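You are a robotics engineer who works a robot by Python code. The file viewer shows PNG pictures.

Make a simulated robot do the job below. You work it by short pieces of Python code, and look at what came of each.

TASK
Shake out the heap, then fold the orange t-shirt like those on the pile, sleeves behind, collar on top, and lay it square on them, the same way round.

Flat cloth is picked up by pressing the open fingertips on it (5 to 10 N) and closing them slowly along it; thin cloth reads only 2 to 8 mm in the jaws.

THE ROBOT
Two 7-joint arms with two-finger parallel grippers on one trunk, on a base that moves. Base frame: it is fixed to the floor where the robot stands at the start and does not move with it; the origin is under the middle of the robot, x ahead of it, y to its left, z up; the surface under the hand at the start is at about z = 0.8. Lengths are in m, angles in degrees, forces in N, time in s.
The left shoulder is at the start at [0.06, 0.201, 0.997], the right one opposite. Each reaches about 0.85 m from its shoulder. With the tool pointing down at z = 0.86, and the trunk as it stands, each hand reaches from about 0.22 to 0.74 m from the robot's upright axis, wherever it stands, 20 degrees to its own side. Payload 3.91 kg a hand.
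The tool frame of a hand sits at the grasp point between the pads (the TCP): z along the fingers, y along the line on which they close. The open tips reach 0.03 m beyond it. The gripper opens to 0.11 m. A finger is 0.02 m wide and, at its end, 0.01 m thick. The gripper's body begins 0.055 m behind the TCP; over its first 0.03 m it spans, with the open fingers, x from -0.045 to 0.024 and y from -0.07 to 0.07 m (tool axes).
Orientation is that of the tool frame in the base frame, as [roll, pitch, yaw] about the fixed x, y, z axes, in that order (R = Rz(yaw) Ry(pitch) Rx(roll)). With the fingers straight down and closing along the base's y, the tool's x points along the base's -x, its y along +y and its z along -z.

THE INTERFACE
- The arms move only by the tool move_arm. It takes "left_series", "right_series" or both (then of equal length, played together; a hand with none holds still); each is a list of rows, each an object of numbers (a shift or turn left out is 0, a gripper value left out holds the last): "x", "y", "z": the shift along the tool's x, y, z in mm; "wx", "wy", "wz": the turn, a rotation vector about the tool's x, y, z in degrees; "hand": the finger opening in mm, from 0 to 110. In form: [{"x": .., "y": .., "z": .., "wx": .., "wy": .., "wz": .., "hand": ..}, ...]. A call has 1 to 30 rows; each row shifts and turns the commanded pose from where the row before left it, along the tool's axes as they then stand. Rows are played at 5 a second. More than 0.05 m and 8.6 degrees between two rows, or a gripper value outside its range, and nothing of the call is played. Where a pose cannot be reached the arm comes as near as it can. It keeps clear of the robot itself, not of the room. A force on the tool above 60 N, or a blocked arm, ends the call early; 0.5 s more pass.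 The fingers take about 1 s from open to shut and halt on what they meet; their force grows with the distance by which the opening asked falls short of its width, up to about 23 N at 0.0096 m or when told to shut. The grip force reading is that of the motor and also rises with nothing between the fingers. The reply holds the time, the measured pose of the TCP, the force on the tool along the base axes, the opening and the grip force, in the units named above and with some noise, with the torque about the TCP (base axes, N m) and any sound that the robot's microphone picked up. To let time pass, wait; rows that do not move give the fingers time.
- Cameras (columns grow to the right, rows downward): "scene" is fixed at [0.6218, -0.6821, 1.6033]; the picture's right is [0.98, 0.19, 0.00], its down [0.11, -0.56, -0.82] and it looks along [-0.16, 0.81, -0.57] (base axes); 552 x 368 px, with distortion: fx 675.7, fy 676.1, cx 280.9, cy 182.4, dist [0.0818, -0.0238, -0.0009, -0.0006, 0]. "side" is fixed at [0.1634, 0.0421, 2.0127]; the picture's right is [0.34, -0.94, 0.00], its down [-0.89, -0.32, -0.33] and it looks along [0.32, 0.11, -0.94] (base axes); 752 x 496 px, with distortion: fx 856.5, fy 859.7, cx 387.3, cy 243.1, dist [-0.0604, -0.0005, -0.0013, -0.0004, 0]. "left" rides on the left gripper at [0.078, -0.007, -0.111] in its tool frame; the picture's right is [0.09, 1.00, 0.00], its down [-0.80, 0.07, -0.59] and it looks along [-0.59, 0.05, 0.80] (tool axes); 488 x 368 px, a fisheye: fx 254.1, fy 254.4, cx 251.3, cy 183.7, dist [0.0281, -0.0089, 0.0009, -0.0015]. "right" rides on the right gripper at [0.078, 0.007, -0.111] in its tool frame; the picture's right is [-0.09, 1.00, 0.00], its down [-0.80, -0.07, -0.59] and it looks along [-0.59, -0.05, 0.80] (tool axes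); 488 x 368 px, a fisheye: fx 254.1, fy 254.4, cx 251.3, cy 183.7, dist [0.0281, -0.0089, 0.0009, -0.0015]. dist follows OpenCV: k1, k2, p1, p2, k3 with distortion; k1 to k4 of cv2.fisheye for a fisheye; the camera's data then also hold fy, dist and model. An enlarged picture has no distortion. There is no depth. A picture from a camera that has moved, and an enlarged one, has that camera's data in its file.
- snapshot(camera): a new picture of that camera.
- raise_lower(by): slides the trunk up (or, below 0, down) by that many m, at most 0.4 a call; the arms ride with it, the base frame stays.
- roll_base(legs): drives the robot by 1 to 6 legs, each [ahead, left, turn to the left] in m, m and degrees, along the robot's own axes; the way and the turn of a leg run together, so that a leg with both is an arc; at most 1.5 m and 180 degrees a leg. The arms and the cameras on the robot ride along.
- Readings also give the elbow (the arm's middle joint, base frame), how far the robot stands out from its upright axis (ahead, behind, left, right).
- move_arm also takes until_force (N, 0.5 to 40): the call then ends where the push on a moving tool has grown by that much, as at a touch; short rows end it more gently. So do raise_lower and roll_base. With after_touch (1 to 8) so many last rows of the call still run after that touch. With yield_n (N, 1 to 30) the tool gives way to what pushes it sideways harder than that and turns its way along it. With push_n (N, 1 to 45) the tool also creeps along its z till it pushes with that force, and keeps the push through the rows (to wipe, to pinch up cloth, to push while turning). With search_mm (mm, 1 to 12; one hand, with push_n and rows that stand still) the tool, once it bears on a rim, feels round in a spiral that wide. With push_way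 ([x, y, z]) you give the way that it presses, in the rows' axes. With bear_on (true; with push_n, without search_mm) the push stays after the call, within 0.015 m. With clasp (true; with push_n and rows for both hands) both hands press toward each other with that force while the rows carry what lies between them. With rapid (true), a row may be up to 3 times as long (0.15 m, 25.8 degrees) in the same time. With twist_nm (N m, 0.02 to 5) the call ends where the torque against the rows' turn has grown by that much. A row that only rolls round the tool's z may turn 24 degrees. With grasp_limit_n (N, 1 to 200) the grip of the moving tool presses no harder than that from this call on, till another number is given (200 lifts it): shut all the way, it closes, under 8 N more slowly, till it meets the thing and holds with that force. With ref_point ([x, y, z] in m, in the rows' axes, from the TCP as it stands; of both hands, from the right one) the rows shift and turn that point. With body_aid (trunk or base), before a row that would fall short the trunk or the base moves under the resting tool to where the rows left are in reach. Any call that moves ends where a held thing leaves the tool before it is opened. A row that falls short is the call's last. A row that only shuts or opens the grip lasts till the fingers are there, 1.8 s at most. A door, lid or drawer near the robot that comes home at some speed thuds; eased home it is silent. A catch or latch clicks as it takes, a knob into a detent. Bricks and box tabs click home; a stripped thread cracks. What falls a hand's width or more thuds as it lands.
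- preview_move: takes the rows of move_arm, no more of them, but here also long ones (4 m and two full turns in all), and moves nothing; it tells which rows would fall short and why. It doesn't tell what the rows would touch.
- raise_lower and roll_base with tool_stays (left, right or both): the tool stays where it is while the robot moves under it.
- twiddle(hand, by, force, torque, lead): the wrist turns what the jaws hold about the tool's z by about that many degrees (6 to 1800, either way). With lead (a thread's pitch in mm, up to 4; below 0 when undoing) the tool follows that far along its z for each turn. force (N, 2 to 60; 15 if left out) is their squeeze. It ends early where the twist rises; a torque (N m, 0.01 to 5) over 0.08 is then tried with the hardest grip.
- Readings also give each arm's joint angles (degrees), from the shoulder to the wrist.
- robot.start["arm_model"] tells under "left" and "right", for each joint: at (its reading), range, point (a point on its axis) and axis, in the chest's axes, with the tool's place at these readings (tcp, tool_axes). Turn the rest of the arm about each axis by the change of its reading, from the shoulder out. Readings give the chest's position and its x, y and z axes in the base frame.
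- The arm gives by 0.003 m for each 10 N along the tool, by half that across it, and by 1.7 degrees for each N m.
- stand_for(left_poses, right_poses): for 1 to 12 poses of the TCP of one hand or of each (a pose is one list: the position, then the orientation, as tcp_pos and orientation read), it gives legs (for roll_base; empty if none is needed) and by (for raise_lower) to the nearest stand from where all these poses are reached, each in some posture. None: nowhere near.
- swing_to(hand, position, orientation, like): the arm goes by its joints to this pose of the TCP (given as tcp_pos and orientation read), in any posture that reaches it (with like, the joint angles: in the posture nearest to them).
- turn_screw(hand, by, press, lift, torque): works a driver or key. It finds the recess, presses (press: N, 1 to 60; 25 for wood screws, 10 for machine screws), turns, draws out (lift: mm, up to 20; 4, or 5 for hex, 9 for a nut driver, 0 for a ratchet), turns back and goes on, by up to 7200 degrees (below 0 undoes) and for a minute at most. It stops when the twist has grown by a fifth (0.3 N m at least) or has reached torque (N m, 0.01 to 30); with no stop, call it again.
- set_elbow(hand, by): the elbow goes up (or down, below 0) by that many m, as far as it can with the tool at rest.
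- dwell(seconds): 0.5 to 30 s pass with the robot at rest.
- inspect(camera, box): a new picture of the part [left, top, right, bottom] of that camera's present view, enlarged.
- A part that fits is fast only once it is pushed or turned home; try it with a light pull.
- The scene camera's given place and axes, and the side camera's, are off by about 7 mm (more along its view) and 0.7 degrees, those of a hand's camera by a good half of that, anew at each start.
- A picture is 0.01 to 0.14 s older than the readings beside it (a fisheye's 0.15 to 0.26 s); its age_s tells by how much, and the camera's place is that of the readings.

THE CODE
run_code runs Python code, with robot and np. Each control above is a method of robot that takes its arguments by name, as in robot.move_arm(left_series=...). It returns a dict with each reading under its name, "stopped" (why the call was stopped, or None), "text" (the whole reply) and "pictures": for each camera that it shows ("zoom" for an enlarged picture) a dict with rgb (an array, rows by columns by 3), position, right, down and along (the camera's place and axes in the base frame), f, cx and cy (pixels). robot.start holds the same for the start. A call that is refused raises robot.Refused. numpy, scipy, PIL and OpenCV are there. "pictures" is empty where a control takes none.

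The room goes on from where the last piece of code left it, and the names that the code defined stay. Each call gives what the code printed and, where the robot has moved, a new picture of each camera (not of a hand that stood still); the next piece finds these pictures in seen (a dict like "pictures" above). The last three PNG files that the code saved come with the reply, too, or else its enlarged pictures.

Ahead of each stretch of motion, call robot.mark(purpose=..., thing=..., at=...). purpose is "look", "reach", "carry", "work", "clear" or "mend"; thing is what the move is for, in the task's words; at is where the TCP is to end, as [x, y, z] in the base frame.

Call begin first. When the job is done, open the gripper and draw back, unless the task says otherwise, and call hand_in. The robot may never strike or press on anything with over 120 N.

Request:
begin()

```text
The code runs in /workdir/runs/start0.
time_s: 0.0
left_tcp_pos: [0.4294, 0.4373, 1.0676]
left_orientation: [-180.0, 0.0, 179.9]
left_force: [0.0, 0.0, 0.0]
left_ft_torque: [0.0, 0.0, 0.0]
left_grip_width: 0.11
left_grasp_force: 0.0
left_joint angles: [16.0, 13.1, -3.8, 74.8, -18.0, 85.3, -19.4]
left_elbow: [0.134, 0.334, 1.299]
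right_tcp_pos: [0.3728, -0.0558, 1.0956]
right_orientation: [-179.9, -0.1, -180.0]
right_force: [0.0, 0.0, 0.0]
right_ft_torque: [0.0, 0.0, 0.0]
right_grip_width: 0.11
right_grasp_force: 0.1
right_joint angles: [-35.4, 16.2, 2.9, 90.3, -16.5, 86.5, 41.2]
right_elbow: [0.137, -0.261, 1.32]
trunk travel left (down, up): [-0.441, 0.149]
robot x, y, heading: [-0.0013, -0.0012, -0.0]
stands out: [0.48, 0.29, 0.51, 0.33]
chest position: [0.0015, 0.0007, 0.9966]
chest axes: [[1.0, 0.0, -0.0015], [0.0, 1.0, -0.0007], [0.0015, 0.0007, 1.0]]
at 0 s; pictures: scene, right, left, side
```

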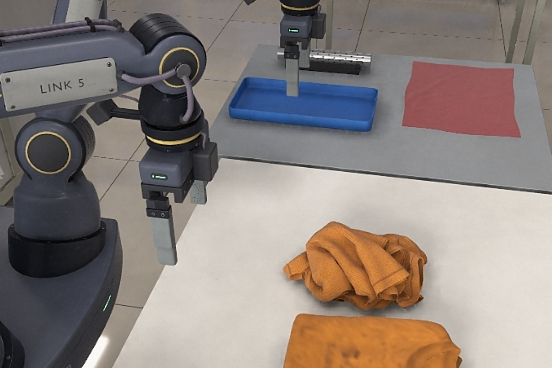

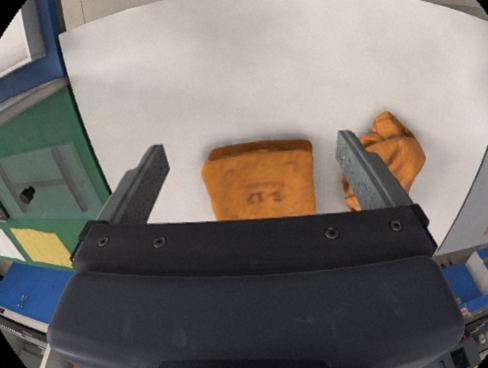

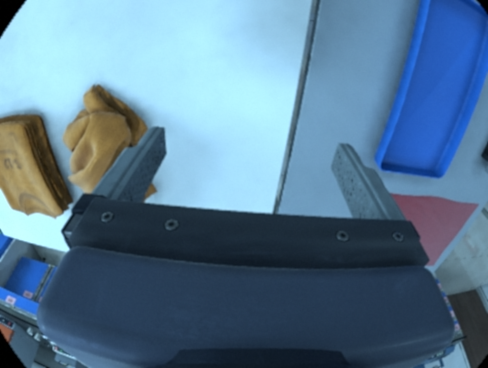

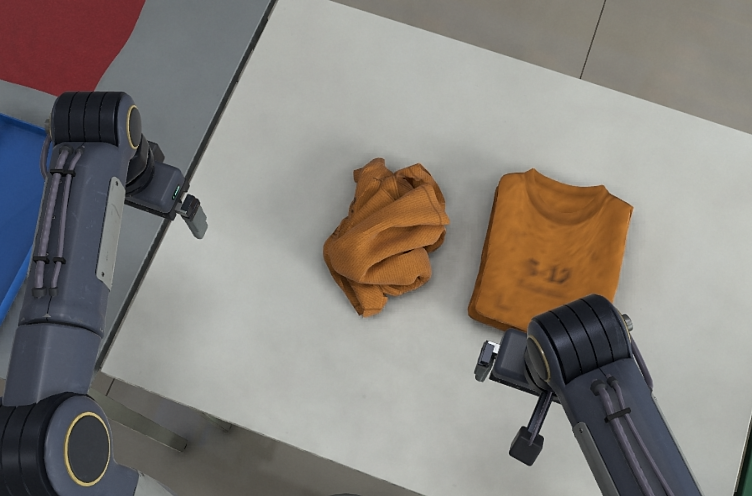

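```python
import cv2, json
from PIL import Image
print(robot.start.keys())
for k,v in robot.start['pictures'].items():
    print(k,{a:(b if a!='rgb' else b.shape) for a,b in v.items()})
print(json.dumps(robot.start['arm_model'])[:3000])
r=robot.inspect(camera='side',box=[300,130,480,340]); z1=r['pictures']['zoom']
print({a:(b if a!='rgb' else b.shape) for a,b in z1.items()})
r=robot.inspect(camera='side',box=[450,145,660,355]); z2=r['pictures']['zoom']
r=robot.inspect(camera='scene',box=[260,200,480,368]); z3=r['pictures']['zoom']
```

```text
dict_keys(['stopped', 'text', 'time_s', 'left_tcp_pos', 'left_orientation', 'left_force', 'left_ft_torque', 'left_grip_width', 'left_grasp_force', 'left_joint angles', 'left_elbow', 'right_tcp_pos', 'right_orientation', 'right_force', 'right_ft_torque', 'right_grip_width', 'right_grasp_force', 'right_joint angles', 'right_elbow', 'trunk travel left (down, up)', 'robot x, y, heading', 'stands out', 'chest position', 'chest axes', 'pictures', 'arm_model'])
scene {'position': array([ 0.6218, -0.6821,  1.6033]), 'right': array([0.9811, 0.1934, 0.    ]), 'down': array([ 0.1103, -0.5595, -0.8215]), 'along': array([-0.1588,  0.806 , -0.5702]), 'f': 675.7, 'cx': 280.9, 'cy': 182.4, 'fy': 676.1, 'dist': array([ 0.0818, -0.0238, -0.0009, -0.0006,  0.    ]), 'model': 'radial', 'age_s': 0.09, 'rgb': (368, 552, 3)}
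right {'position': array([ 0.2945, -0.0486,  1.2071]), 'right': array([ 0.0875,  0.9961, -0.0019]), 'down': array([ 0.8015, -0.0693,  0.594 ]), 'along': array([ 0.5916, -0.0534, -0.8045]), 'f': 254.1, 'cx': 251.3, 'cy': 183.7, 'fy': 254.4, 'dist': array([ 0.0281, -0.0089,  0.0009, -0.0015]), 'model': 'fisheye', 'age_s': 0.2, 'rgb': (368, 488, 3)}
left {'position': array([0.3505, 0.4303, 1.1788]), 'right': array([-0.0857,  0.9963, -0.0011]), 'down': array([0.8003, 0.0695, 0.5956]), 'along': array([ 0.5935,  0.0501, -0.8033]), 'f': 254.1, 'cx': 251.3, 'cy': 183.7, 'fy': 254.4, 'dist': array([ 0.0281, -0.0089,  0.0009, -0.0015]), 'model': 'fisheye', 'age_s': 0.236, 'rgb': (368, 488, 3)}
side {'position': array([0.1634, 0.0421, 2.0127]), 'right': array([ 0.3352, -0.9421,  0.    ]), 'down': array([-0.8879, -0.3159, -0.3344]), 'along': array([ 0.3151,  0.1121, -0.9424]), 'f': 856.5, 'cx': 387.3, 'cy': 243.1, 'fy': 859.7, 'dist': array([-0.0604, -0.0005, -0.0013, -0.0004,  0.    ]), 'model': 'radial', 'age_s': 0.122, 'rgb': (496, 752, 3)}
{"left": {"at": [16.0, 13.11, -3.76, 74.79, -18.04, 85.28, -19.36], "range": [[-129.0, 129.0], [-84.0, 118.0], [-147.0, 147.0], [2.0, 152.0], [-164.0, 164.0], [-115.0, 115.0], [-172.0, 172.0]], "point": [[0.0588, 0.1456, -0.1508], [0.0585, 0.2007, 0.0005], [0.0805, 0.2404, 0.0911], [0.1318, 0.3332, 0.3027], [0.2258, 0.3659, 0.2948], [0.4255, 0.4355, 0.2782], [0.4257, 0.4356, 0.2082]], "axis": [[-0.0014, 0.3422, 0.9396], [-0.2751, 0.9032, -0.3294], [-0.2167, -0.392, -0.8941], [-0.3359, 0.8899, -0.3088], [-0.9414, -0.3281, 0.0786], [-0.3291, 0.9443, -0.0001], [-0.0035, -0.0011, 1.0]], "slides": [false, false, false, false, false, false, false], "tcp": [0.4262, 0.4357, 0.0731], "tool_axes": [[-1.0, 0.0026, -0.0035], [0.0026, 1.0, 0.0011], [0.0035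, 0.0011, -1.0]]}, "right": {"at": [-35.41, 16.18, 2.89, 90.27, -16.46, 86.51, 41.15], "range": [[-129.0, 129.0], [-84.0, 118.0], [-147.0, 147.0], [2.0, 152.0], [-164.0, 164.0], [-115.0, 115.0], [-172.0, 172.0]], "point": [[0.0588, -0.1469, -0.151], [0.0585, -0.2022, 0.0002], [0.0814, -0.2202, 0.0973], [0.1348, -0.2624, 0.3239], [0.2099, -0.1969, 0.3179], [0.3693, -0.0575, 0.3053], [0.3694, -0.0574, 0.2353]], "axis": [[0.0014, 0.3436, -0.9391], [-0.5798, 0.7654, 0.2792], [0.2257, -0.1784, 0.9577], [-0.6186, 0.7333, 0.2823], [0.7516, 0.657, -0.0597], [-0.6582, 0.7529, -0.0005], [0.0012, 0.0004, -1.0]], "slides": [false, false, false, false, false, false, false], "tcp": [0.3696, -0.0574, 0.1003], "tool_axes": [[-1.0, -0.0001, -0.0012], [-0.0001, 1.0, 0.0004], [0.0012, 0.0004, -1.0]]}}
{'position': array([0.1634, 0.0421, 2.0127]), 'right': array([ 0.3352, -0.9421,  0.    ]), 'down': array([-0.8879, -0.3159, -0.3344]), 'along': array([ 0.3151,  0.1121, -0.9424]), 'f': 2031.7, 'cx': 369.4, 'cy': 267.4, 'age_s': 0.122, 'rgb': (497, 752, 3)}
at 0 s; pictures: 002_zoom.png, 003_zoom.png, 004_zoom.png
```

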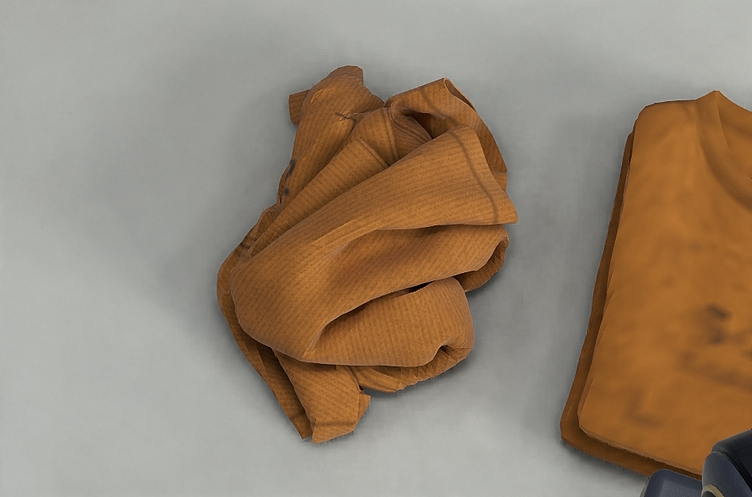

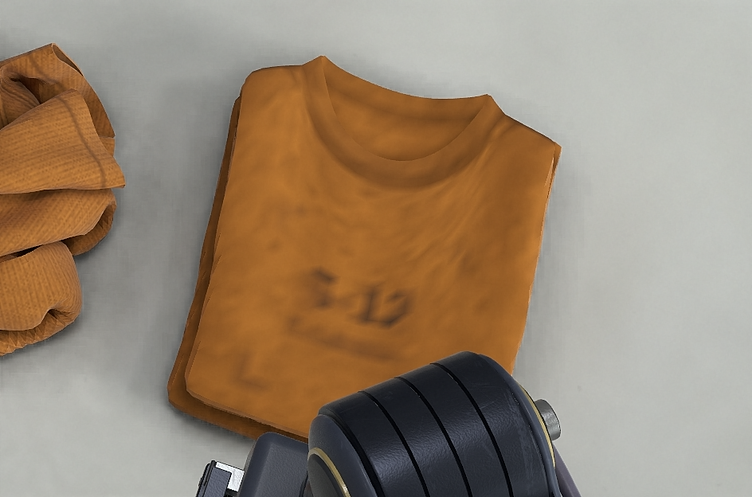

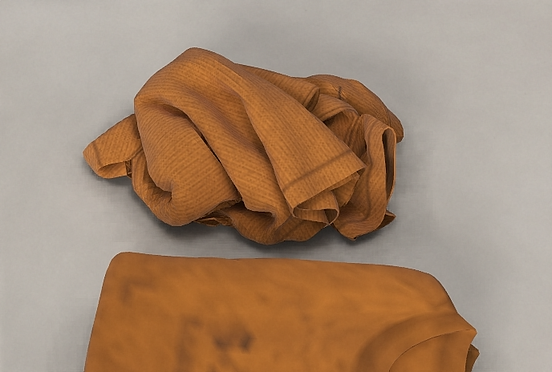

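```python
from scipy.spatial.transform import Rotation as Rot
def cam_R(c): return np.array([c['right'],c['down'],c['along']])
def proj(c,P):
    P=np.asarray(P,float); sh=P.shape[:-1]
    Q=(P.reshape(-1,3)-c['position'])@cam_R(c).T
    fx=c['f']; fy=c.get('fy',fx)
    m=c.get('model')
    if m=='fisheye':
        r=np.hypot(Q[:,0],Q[:,1]); th=np.arctan2(r,Q[:,2]); k=c['dist']
        td=th*(1+k[0]*th**2+k[1]*th**4+k[2]*th**6+k[3]*th**8)
        x=Q[:,0]/np.maximum(r,1e-9)*td; y=Q[:,1]/np.maximum(r,1e-9)*td
    else:
        x=Q[:,0]/Q[:,2]; y=Q[:,1]/Q[:,2]
        if m=='radial':
            k1,k2,p1,p2,k3=c['dist']; r2=x*x+y*y; d=1+k1*r2+k2*r2**2+k3*r2**3
            x,y=x*d+2*p1*x*y+p2*(r2+2*x*x), y*d+p1*(r2+2*y*y)+2*p2*x*y
    return np.stack([fx*x+c['cx'],fy*y+c['cy']],-1).reshape(sh+(2,))
def ray(c,uv):
    uv=np.asarray(uv,float).reshape(1,1,2)
    K=np.array([[c['f'],0,c['cx']],[0,c.get('fy',c['f']),c['cy']],[0,0,1]])
    m=c.get('model')
    if m=='fisheye':
        x=(uv[0,0,0]-c['cx'])/K[0,0]; y=(uv[0,0,1]-c['cy'])/K[1,1]; td=np.hypot(x,y); th=td; k=c['dist']
        for _ in range(20): th=td/(1+k[0]*th**2+k[1]*th**4+k[2]*th**6+k[3]*th**8)
        d=np.array([x/max(td,1e-9)*np.sin(th),y/max(td,1e-9)*np.sin(th),np.cos(th)])
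    else:
        p=cv2.undistortPoints(uv,K,np.array(c['dist']) if m=='radial' else None)[0,0]
        d=np.array([p[0],p[1],1.])
    d=d@cam_R(c); return d/np.linalg.norm(d)
def onz(c,uv,z=0.8):
    d=ray(c,uv); return c['position']+d*(z-c['position'][2])/d[2]
def tri(*obs):
    A=np.zeros((3,3)); b=np.zeros(3)
    for c,uv in obs:
        d=ray(c,uv); M=np.eye(3)-np.outer(d,d); A+=M; b+=M@c['position']
    P=np.linalg.solve(A,b)
    return P,[float(np.linalg.norm(np.cross(P-c['position'],ray(c,uv)))) for c,uv in obs]
def ortho(c,x0=0.15,x1=1.05,y0=-0.6,y1=0.6,z=0.8,s=900,grid=0.1,name=None):
    # up = +x, left = +y
    H=int((x1-x0)*s); W=int((y1-y0)*s)
    X=x1-(np.arange(H)+.5)/s; Y=y1-(np.arange(W)+.5)/s
    XX,YY=np.meshgrid(X,Y,indexing='ij')
    uv=proj(c,np.stack([XX,YY,np.full_like(XX,z)],-1)).astype(np.float32)
    im=cv2.remap(c['rgb'],uv[...,0],uv[...,1],cv2.INTER_CUBIC)
    im=np.ascontiguousarray(im)
    if grid:
        ov=im.copy()
        for x in np.arange(np.ceil(x0/grid)*grid,x1,grid):
            v=int((x1-x)*s); cv2.line(ov,(0,v),(W,v),(0,0,255),1); cv2.putText(im,'%.2f'%x,(2,v-2),0,0.4,(0,0,255),1);cv2.putText(ov,'%.2f'%x,(2,v-2),0,0.4,(0,0,255),1)
        for y in np.arange(np.ceil(y0/grid)*grid,y1,grid):
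            u=int((y1-y)*s); cv2.line(ov,(u,0),(u,H),(0,0,255),1); cv2.putText(im,'%.2f'%y,(u+2,12),0,0.4,(0,0,255),1);cv2.putText(ov,'%.2f'%y,(u+2,12),0,0.4,(0,0,255),1)
        im=cv2.addWeighted(im,0.7,ov,0.3,0)
    if name: Image.fromarray(im).save(name)
    return im
S=robot.start['pictures']
ortho(S['side'],name='a.png'); ortho(S['scene'],name='b.png'); ortho(S['right'],y0=-0.8,y1=0.5,name='c.png');
```

```text
at 0 s; pictures: a.png, b.png, c.png
```

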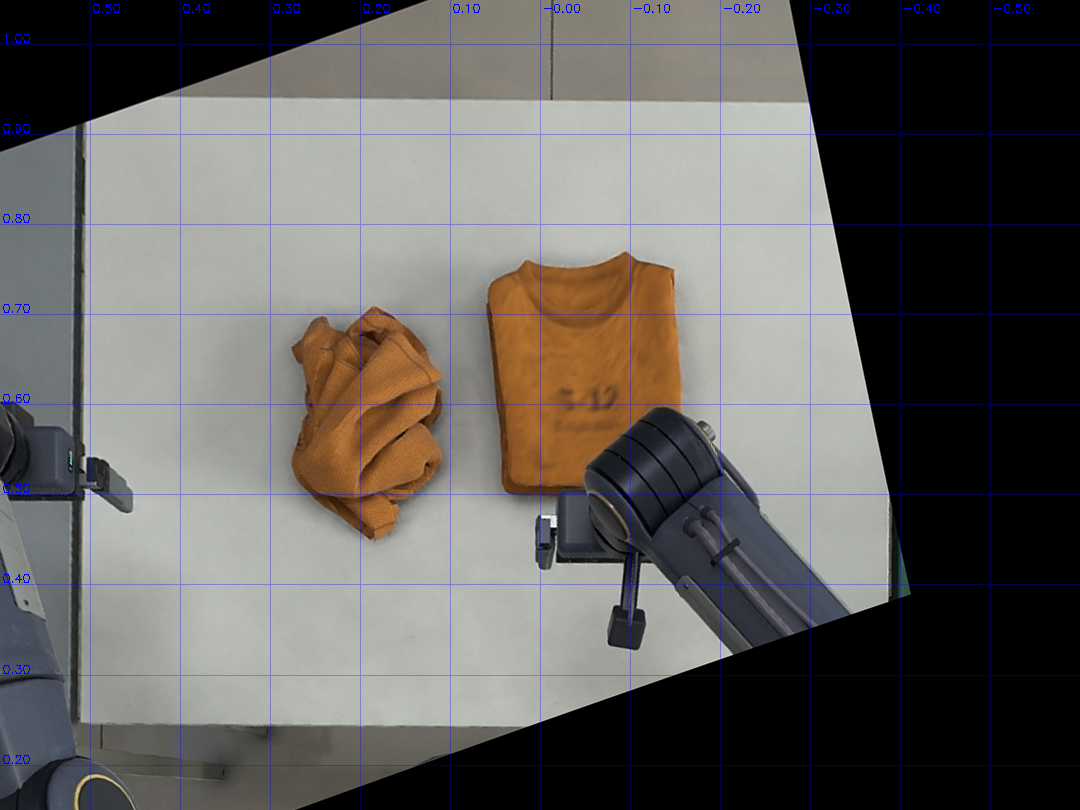

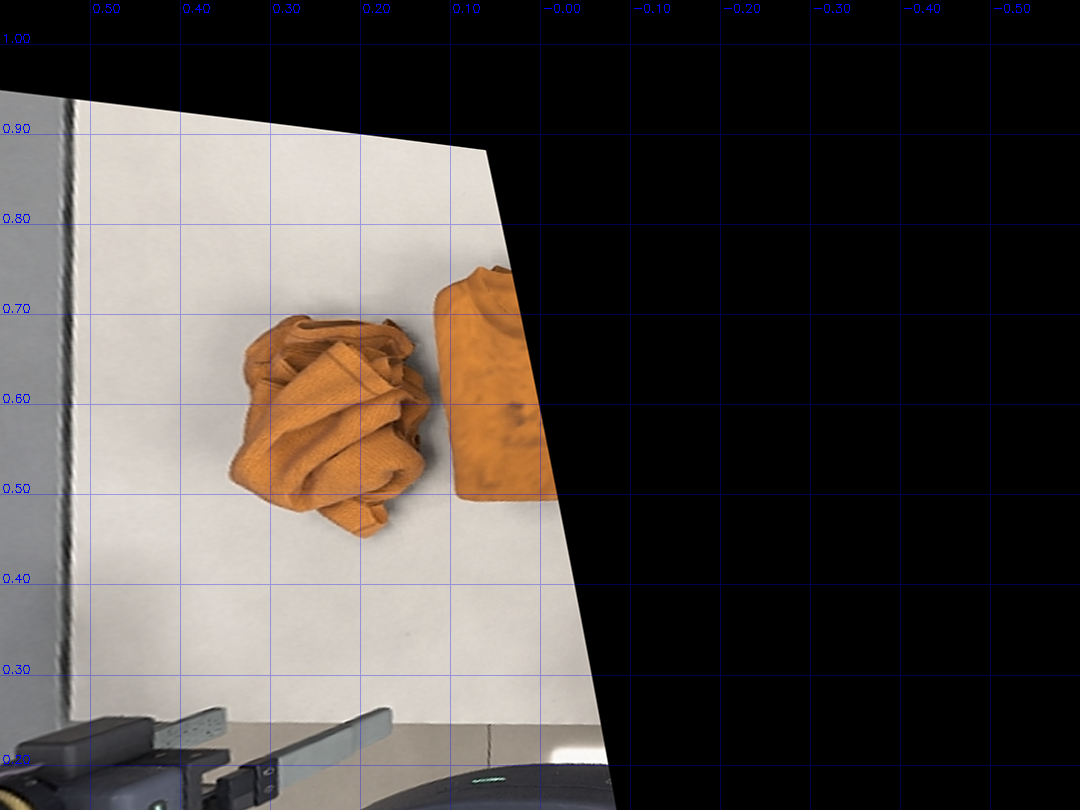

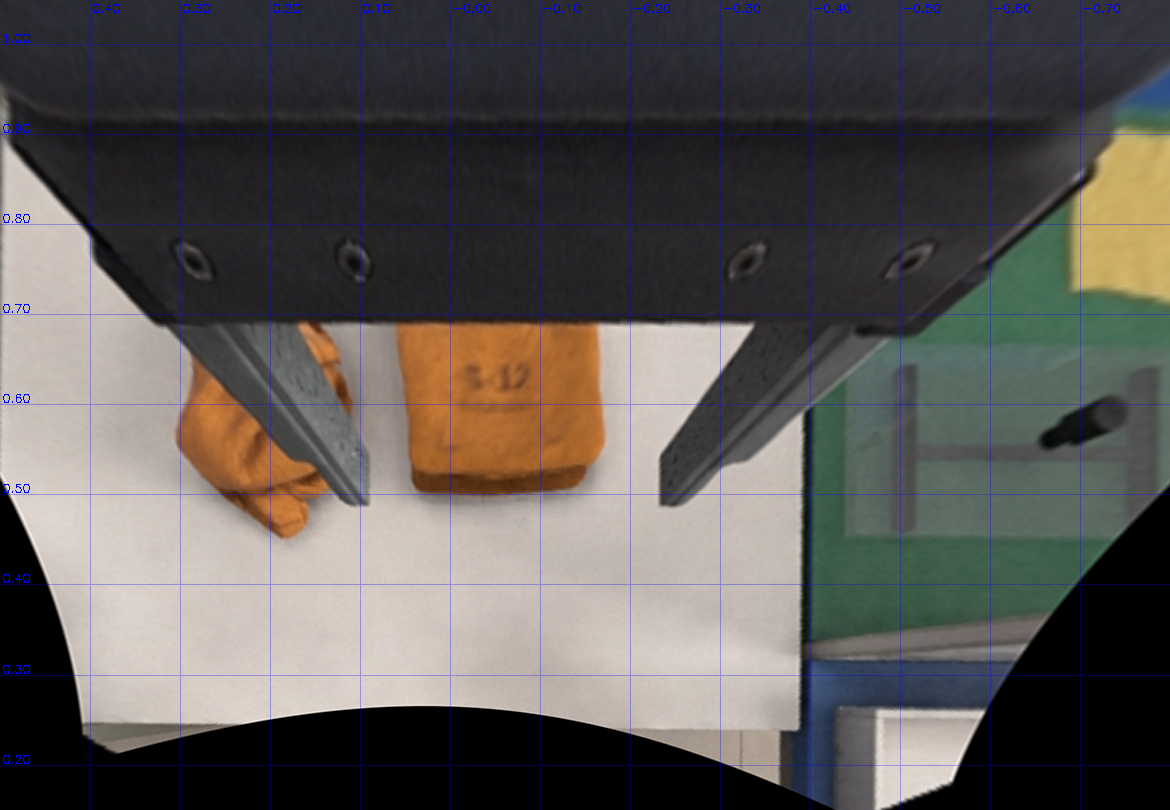

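```python
def zoom(cam,box,name=None,up=1.5):
    z=robot.inspect(camera=cam,box=[int(b) for b in box])['pictures']['zoom']
    if name:
        im=cv2.resize(z['rgb'],None,fx=up,fy=up,interpolation=cv2.INTER_CUBIC)
        Image.fromarray(im).save(name)
    return z
za=zoom('side',[335,150,465,236],'a.png')
zb=zoom('side',[315,232,450,322],'b.png')
zc=zoom('scene',[280,215,430,315],'c.png',2)
```

```text
at 0 s; pictures: a.png, b.png, c.png
```

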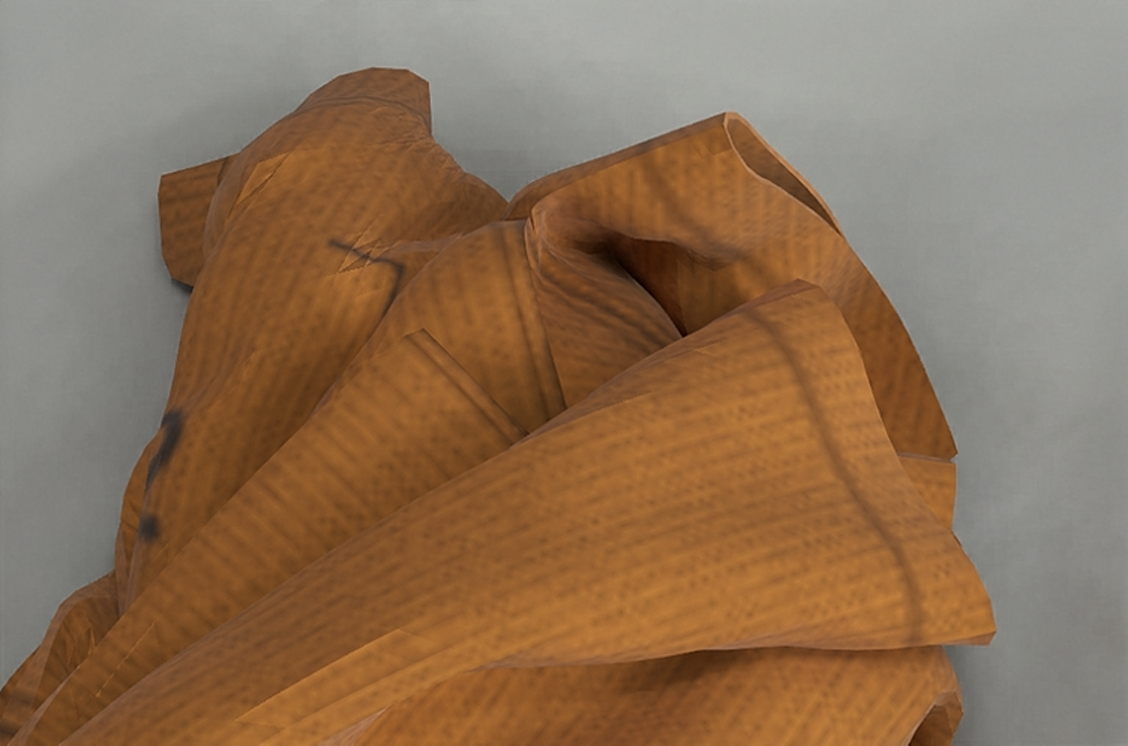

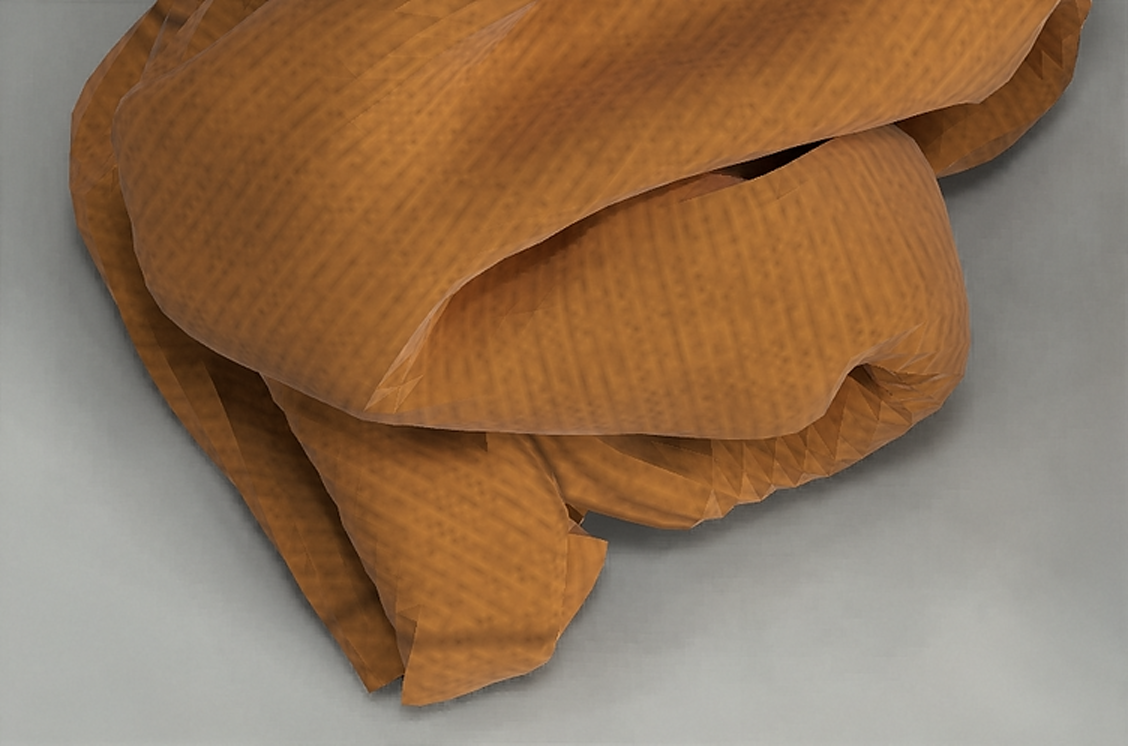

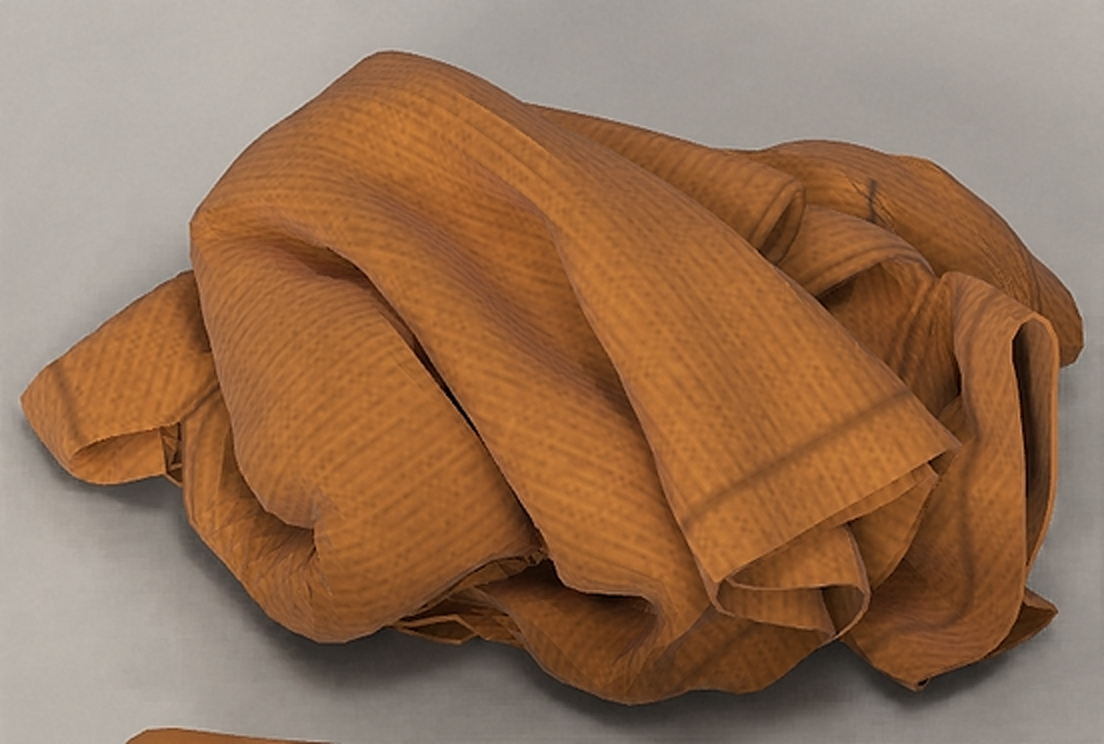

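```python
np.set_printoptions(precision=4,suppress=True,linewidth=150)
def T2(a,c,A=za,C=zc): return tri((A,np.array(a)/1.5),(C,np.array(c)/2))
print('flap near',T2((995,640),(718,590)))
print('flap far',T2((805,282),(960,448)))
print('loop top',T2((730,115),(1042,320)))
print('loop low',T2((955,455),(920,688)))
print('loop back',T2((535,210),(945,275)))
print('dbl hem',T2((420,330),(800,185)))
print('far tip',T2((410,70),(1080,330)))
print('sleeve',tri((zb,np.array((405,705))/1.5),(zc,np.array((22,402))/2)))
print('pile near-left top',tri((z2,(188,392)),(z3,(118,254))))
print('pile far-left top',tri((z2,(247,75)),(z3,(437,280))))
print('pile collar L',tri((z2,(322,56)),(z3,(476,332))))
def poseof(r,h): return np.array(r[h+'_tcp_pos']),Rot.from_euler('xyz',r[h+'_orientation'],degrees=True).as_matrix()
def draw_tips(c,r,name,up=2):
    im=cv2.resize(c['rgb'],None,fx=up,fy=up,interpolation=cv2.INTER_CUBIC)
    for h in ('left','right'):
        p,R=poseof(r,h); w=r[h+'_grip_width']/2
        for s in (-1,1):
            q=[p+R@np.array([x,s*y,0.03]) for x,y in ((-.01,w),(.01,w),(.01,w+.01),(-.01,w+.01))]
            uv=(proj(c,np.array(q))+.5)*up-.5
            cv2.polylines(im,[uv.round().astype(np.int32)],True,(255,0,0),1)
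    Image.fromarray(im).save(name)
draw_tips(S['side'],robot.start,'a.png'); draw_tips(S['scene'],robot.start,'b.png')
zd=zoom('scene',[365,228,435,312],'c.png',2)
```

```text
flap near (array([0.6164, 0.1068, 0.8479]), [0.005293339310117174, 0.005293339310116887])
flap far (array([0.6656, 0.1571, 0.8522]), [0.004868860147404288, 0.004868860147404142])
loop top (array([0.6803, 0.1765, 0.8753]), [0.004709988783366739, 0.004709988783366719])
loop low (array([0.6624, 0.1263, 0.8083]), [0.005323312583550551, 0.005323312583550576])
loop back (array([0.6591, 0.2037, 0.8616]), [0.005173778908206398, 0.005173778908206324])
dbl hem (array([0.6252, 0.2123, 0.8759]), [0.004483563689258877, 0.00448356368925875])
far tip (array([0.6939, 0.2389, 0.8211]), [0.004626611912721537, 0.004626611912721598])
sleeve (array([0.4516, 0.1818, 0.8073]), [0.003968767257880695, 0.003968767257880747])
pile near-left top (array([0.5025, 0.0314, 0.8573]), [0.006193374362580869, 0.006193374362580992])
pile far-left top (array([0.7153, 0.0582, 0.8475]), [0.0065895620988918905, 0.0065895620988917145])
pile collar L (array([0.7414, 0.0168, 0.8488]), [0.004974826845868932, 0.004974826845869159])
at 0 s; pictures: a.png, b.png, c.png
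```

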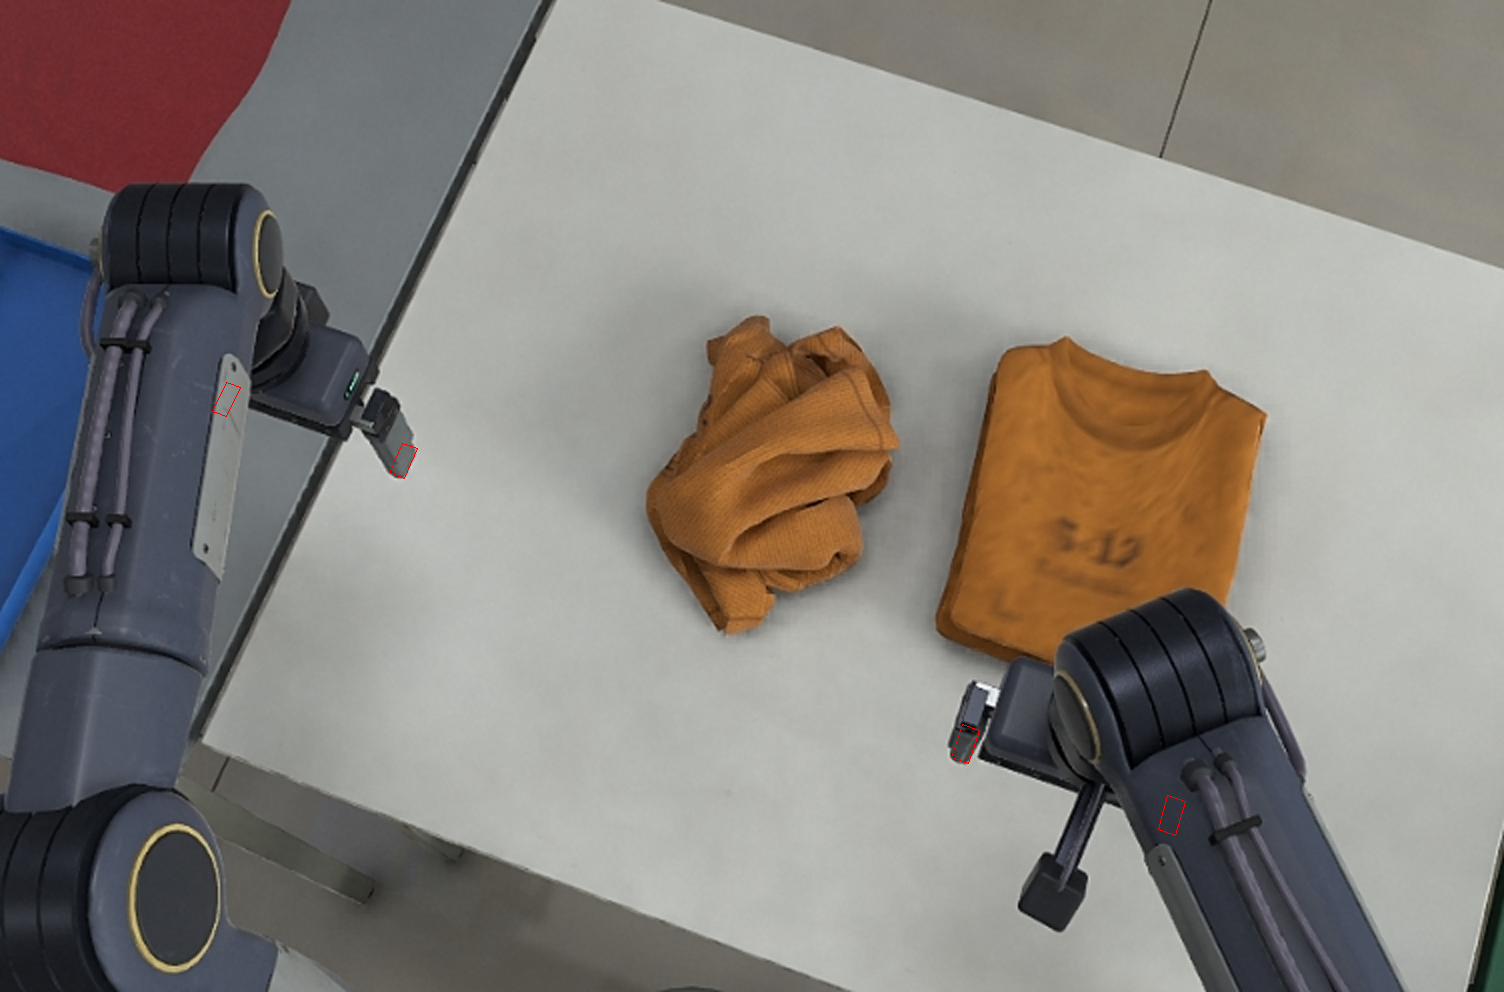

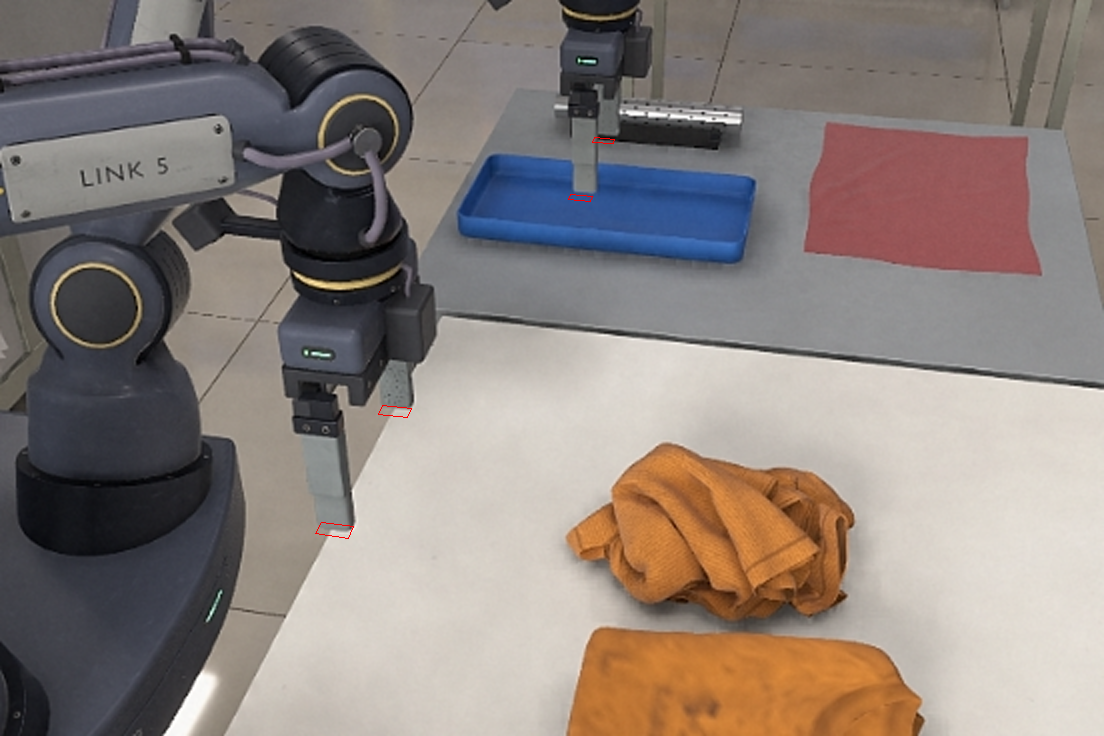

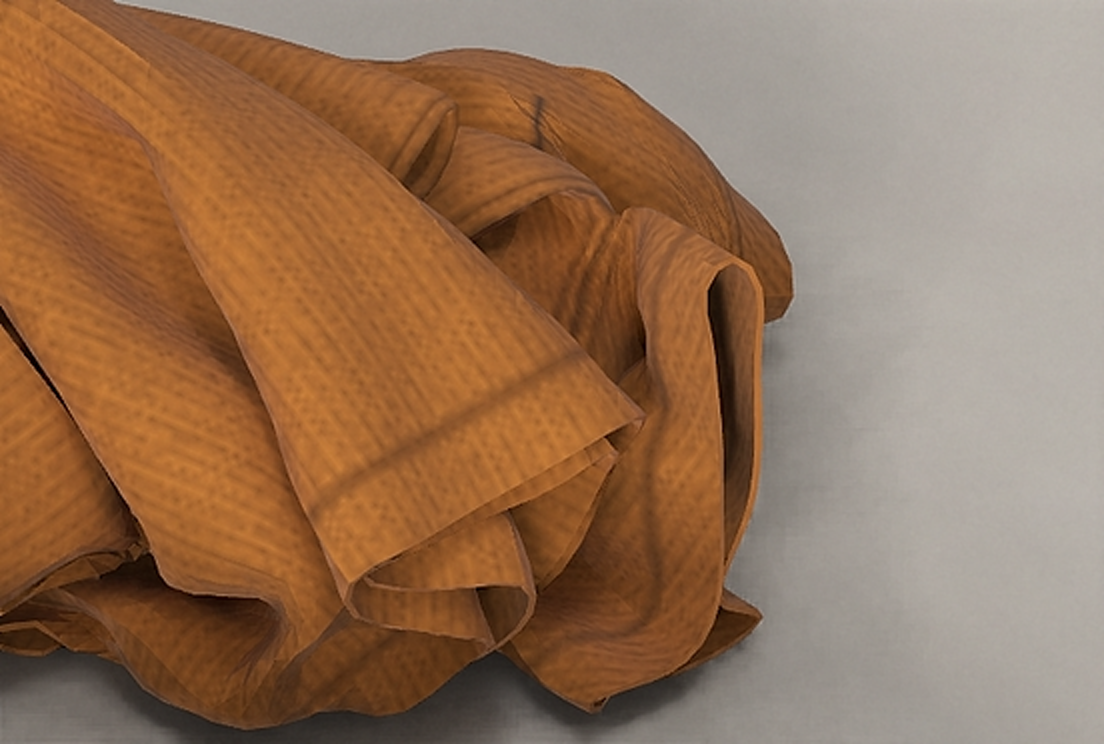

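```python
from scipy.interpolate import PchipInterpolator, CubicSpline
from scipy.spatial.transform import Slerp
ST={'r':robot.start}
R0=np.diag([-1.,1,-1])
def ori(yaw=0,tilt=0,tdir=0):
    """fingers down, closing along y, turned by yaw about z; then leaned so the fingers point toward azimuth tdir"""
    a=np.radians(tdir); ax=np.array([np.sin(a),-np.cos(a),0])
    return Rot.from_rotvec(ax*np.radians(tilt)).as_matrix()@Rot.from_euler('z',yaw,degrees=True).as_matrix()@R0
def ori2(zdir,ydir):
    z=np.array(zdir,float); z/=np.linalg.norm(z); y=np.array(ydir,float); y-=z*(y@z); y/=np.linalg.norm(y)
    return np.stack([np.cross(y,z),y,z],1)
def eul(R): return Rot.from_matrix(R).as_euler('xyz',degrees=True)
def tip(p,R,d=0.03): return np.array(p,float)-R[:,2]*d    # TCP for a fingertip place
def cur(h): return poseof(ST['r'],h)
GR={'left':110.,'right':110.}
def mkpath(h,wps,start=None,knots=None):
    p0,Rs=start if start is not None else cur(h)
    P=[p0];RR=[Rs];G=[GR[h]]
    for w in wps:
        P.append(np.array(w[0],float) if w[0] is not None else P[-1]); RR.append(w[1] if len(w)>1 and w[1] is not None else RR[-1]); G.append(w[2] if len(w)>2 and w[2] is not None else G[-1])
    P=np.array(P); rr=Rot.from_matrix(np.array(RR))
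    d=np.maximum(np.maximum(np.linalg.norm(np.diff(P,axis=0),axis=1),(rr[:-1].inv()*rr[1:]).magnitude()*0.33),1e-4)
    s=np.r_[0,np.cumsum(d)]/d.sum() if knots is None else np.array(knots,float)
    fp=PchipInterpolator(s,P,axis=0); sl=Slerp(s,rr)
    return lambda u:(fp(u),sl(np.clip(u,0,1)),np.interp(u,s,G))
def ease(n,a=0.2):
    t=(np.arange(n)+.5)/n
    v=np.minimum(1,np.minimum(t,1-t)/a+0.15) if a>0 else np.ones(n)
    return np.r_[0,np.cumsum(v)]/v.sum()
def torows(P,R,G):
    rows=[]
    for i in range(1,len(P)):
        d=R[i-1].inv().apply(P[i]-P[i-1])*1000; w=(R[i-1].inv()*R[i]).as_rotvec(degrees=True)
        rows.append(dict(x=float(d[0]),y=float(d[1]),z=float(d[2]),wx=float(w[0]),wy=float(w[1]),wz=float(w[2]),hand=float(np.clip(G[i],0,110))))
    return rows
def plan(left=None,right=None,v=0.045,w=8.2,n=None,a=0.2,knots=None,starts={}):
    F={h:mkpath(h,x,starts.get(h),knots) for h,x in (('left',left),('right',right)) if x}
    for N in range(n or 2,200):
        u=ease(N,a); ok=True; out={}
        for h,f in F.items():
            P,R,G=f(u)
            if np.linalg.norm(np.diff(P,axis=0),axis=1).max()>v or np.degrees((R[:-1].inv()*R[1:]).magnitude().max())>w: ok=False;break
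            out[h+'_series']=torows(P,R,G)
        if ok: return out
def brief(r):
    s='t=%.1f stop=%s'%(r['time_s'],r.get('stopped'))
    for h in ('left','right'):
        s+='\n %s p=%s o=%s F=%s w=%.4f gf=%.1f q=%s'%(h,r[h+'_tcp_pos'],r[h+'_orientation'],r[h+'_force'],r[h+'_grip_width'],r[h+'_grasp_force'],r[h+'_joint angles'])
    print(s)
def upd(r,pr=True):
    ST['r']=r
    if pr: brief(r)
    return r
def play(rows,pr=True,**kw):
    N=len(next(iter(rows.values()))); k=int(np.ceil(N/30)); m=int(np.ceil(N/k))
    for i in range(0,N,m):
        part={h:x[i:i+m] for h,x in rows.items()}
        r=robot.move_arm(**part,**kw); ST['r']=r
        for h,x in part.items(): GR[h[:-7]]=x[-1].get('hand',GR[h[:-7]])
        if r['stopped']: break
    if pr:
        brief(r)
        ex=[l for l in r['text'].split('\n') if not l.startswith(('left_','right_','time_s','trunk travel','robot x','stands out','chest'))]
        print(ex)
    return r
def go(left=None,right=None,v=0.045,w=8.2,n=None,a=0.2,knots=None,pr=True,**kw):
    return play(plan(left,right,v,w,n,a,knots),pr,**kw)
def prev(left=None,right=None,knots=None,v=0.1,w=15):
    while True:
        rows=plan(left,right,v=v,w=w,a=0,knots=knots)
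        if len(next(iter(rows.values())))<=30: break
        v*=1.2;w*=1.2
    r=robot.preview_move(**rows); print(r['text']); return r
Rg=ori(-65,10,10)
print(eul(Rg))
r=prev(left=[(tip([0.677,0.178,0.95],Rg),Rg,36),(tip([0.677,0.178,0.85],Rg),Rg)])
print(r.keys())
print(robot.stand_for(left_poses=[list(tip([0.677,0.178,0.85],Rg))+list(eul(Rg))])['text'])
```

```text
[170.3342   2.5759 114.7822]
every row is in reach
dict_keys(['stopped', 'text', 'every row is in reach', 'pictures'])
legs: [[0.075, 0.0, 0.0]]
by: 0.1
at 0 s; pictures: scene, side
```

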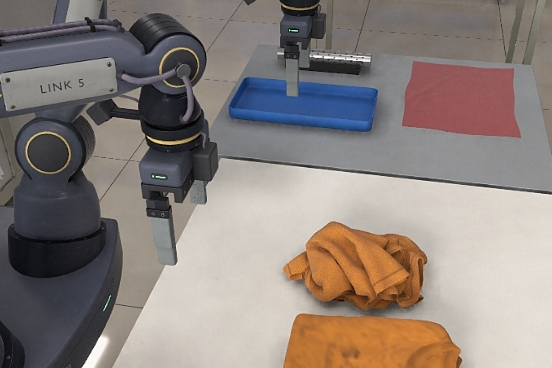

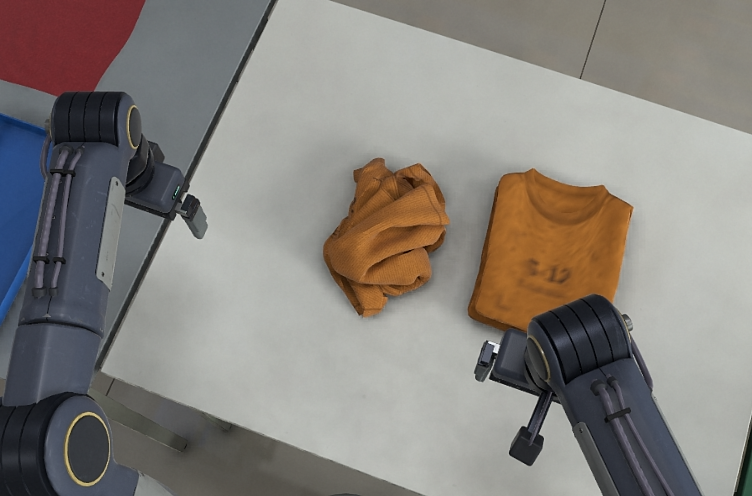

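```python
from scipy.optimize import least_squares
AM=robot.start['arm_model']
def fk(h,q,chest=None):
    m=AM[h]; R=np.eye(3); t=np.zeros(3); pts=[]
    for i in range(7):
        p=np.array(m['point'][i]); a=np.array(m['axis'][i]); a=a/np.linalg.norm(a)
        pts.append(R@p+t)
        Ri=Rot.from_rotvec(a*np.radians(q[i]-m['at'][i])).as_matrix()
        t=R@(p-Ri@p)+t; R=R@Ri
    P=R@np.array(m['tcp'])+t; RT=R@np.array(m['tool_axes']).T
    if chest is None: chest=(np.array(ST['r']['chest position']),ST['r']['robot x, y, heading'][2])
    C=Rot.from_euler('z',chest[1],degrees=True).as_matrix(); c=np.array(chest[0])
    return C@P+c,C@RT,np.array(pts)@C.T+c
def ik(h,p,R,chest=None,q0=None):
    m=AM[h]; rg=np.array(m['range']); q0=np.array(q0 if q0 is not None else ST['r'][h+'_joint angles'],float)
    q0=np.clip(q0,rg[:,0]+3,rg[:,1]-3)
    def f(q):
        P,RT,_=fk(h,q,chest)
        return np.r_[(P-p)*1000,Rot.from_matrix(RT.T@R).as_rotvec(degrees=True)*3,(q-q0)*0.01]
    s=least_squares(f,q0,bounds=(rg[:,0]+2,rg[:,1]-2),max_nfev=60)
    return s.x,np.linalg.norm(s.fun[:6])
print(fk('left',robot.start['left_joint angles'])[0])
for dz in (0,0.1):
  ch=([0,0.25,0.9966+dz],0)
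  for h,p,R in [('left',[0.677,0.178,0.85],ori(-65,20,-10)),('right',[0.677,0.178,0.85],ori(-65,10,10)),
              ('left',[0.5,0.3,1.45],ori(-90,60,-30)),('left',[0.52,0.3,1.45],ori(-90,80,-30)),
              ('left',[0.75,0.47,0.8],ori(0,30,0)),('left',[0.78,0.47,0.8],ori(0,40,0)),('right',[0.75,0.3,0.8],ori(0,40,20)),('left',[0.29,0.37,0.8],ori(0,0,0))]:
    q,e=ik(h,tip(p,R),R,ch); print(dz,h,p,q.round(),round(e,1))
```

```text
[0.4275 0.4364 1.0697]
0 left [0.677, 0.178, 0.85] [-25.  71.   4.  44. -31.  58. -27.] 0.0
0 right [0.677, 0.178, 0.85] [-18.  65. -10.  47. -12.  64.  82.] 0.0
0 left [0.5, 0.3, 1.45] [-36.  22.  15.  28. -29.  83. -61.] 0.0
0 left [0.52, 0.3, 1.45] [-15.   8.  27.  61. -25.  44. -57.] 0.0
0 left [0.75, 0.47, 0.8] [ -2.  62.  -8.  56. -19.  32.   8.] 0.0
0 left [0.78, 0.47, 0.8] [ -3.  64. -13.  57. -15.  19.   8.] 0.0
0 right [0.75, 0.3, 0.8] [-20.  74.  -5.  52. -28.  23.  37.] 0.0
0 left [0.29, 0.37, 0.8] [-31.  27. -11. 135. -29.  29.  48.] 0.0
0.1 left [0.677, 0.178, 0.85] [-23.  79.   2.  46. -33.  47. -24.] 0.0
0.1 right [0.677, 0.178, 0.85] [-15.  73. -12.  49. -11.  53.  82.] 0.0
0.1 left [0.5, 0.3, 1.45] [-15.   7.  27.  67. -25.  59. -56.] 0.0
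0.1 left [0.52, 0.3, 1.45] [-10.  -0.  22.  87. -17.  24. -60.] 0.0
0.1 left [0.75, 0.47, 0.8] [  0.  73. -11.  53. -17.  24.   7.] 0.0
0.1 left [0.78, 0.47, 0.8] [ -1.  76. -15.  53. -10.  11.   5.] 0.0
0.1 right [0.75, 0.3, 0.8] [-18.  85.  -8.  47. -28.  15.  38.] 0.0
0.1 left [0.29, 0.37, 0.8] [-36.  52. -25. 134.   8.   3.  12.] 0.0
at 0 s; pictures: none, as the robot has not moved
```

```python
print(onz(S['side'],(186,445),0.02),onz(S['side'],(105,402),0.02),onz(S['side'],(228,427),0.0))
zz=zoom('side',[60,360,420,496],'a.png')
zz=zoom('scene',[0,120,260,368],'b.png',2)
print(onz(S['scene'],(120,265),0.85),onz(S['scene'],(105,305),0.83))
```

```text
[0.2133 0.5499 0.02  ] [0.2385 0.7687 0.02  ] [0.2852 0.4791 0.    ]
[0.1972 0.0961 0.85  ] [0.1993 0.0236 0.83  ]
at 0 s; pictures: a.png, b.png
```

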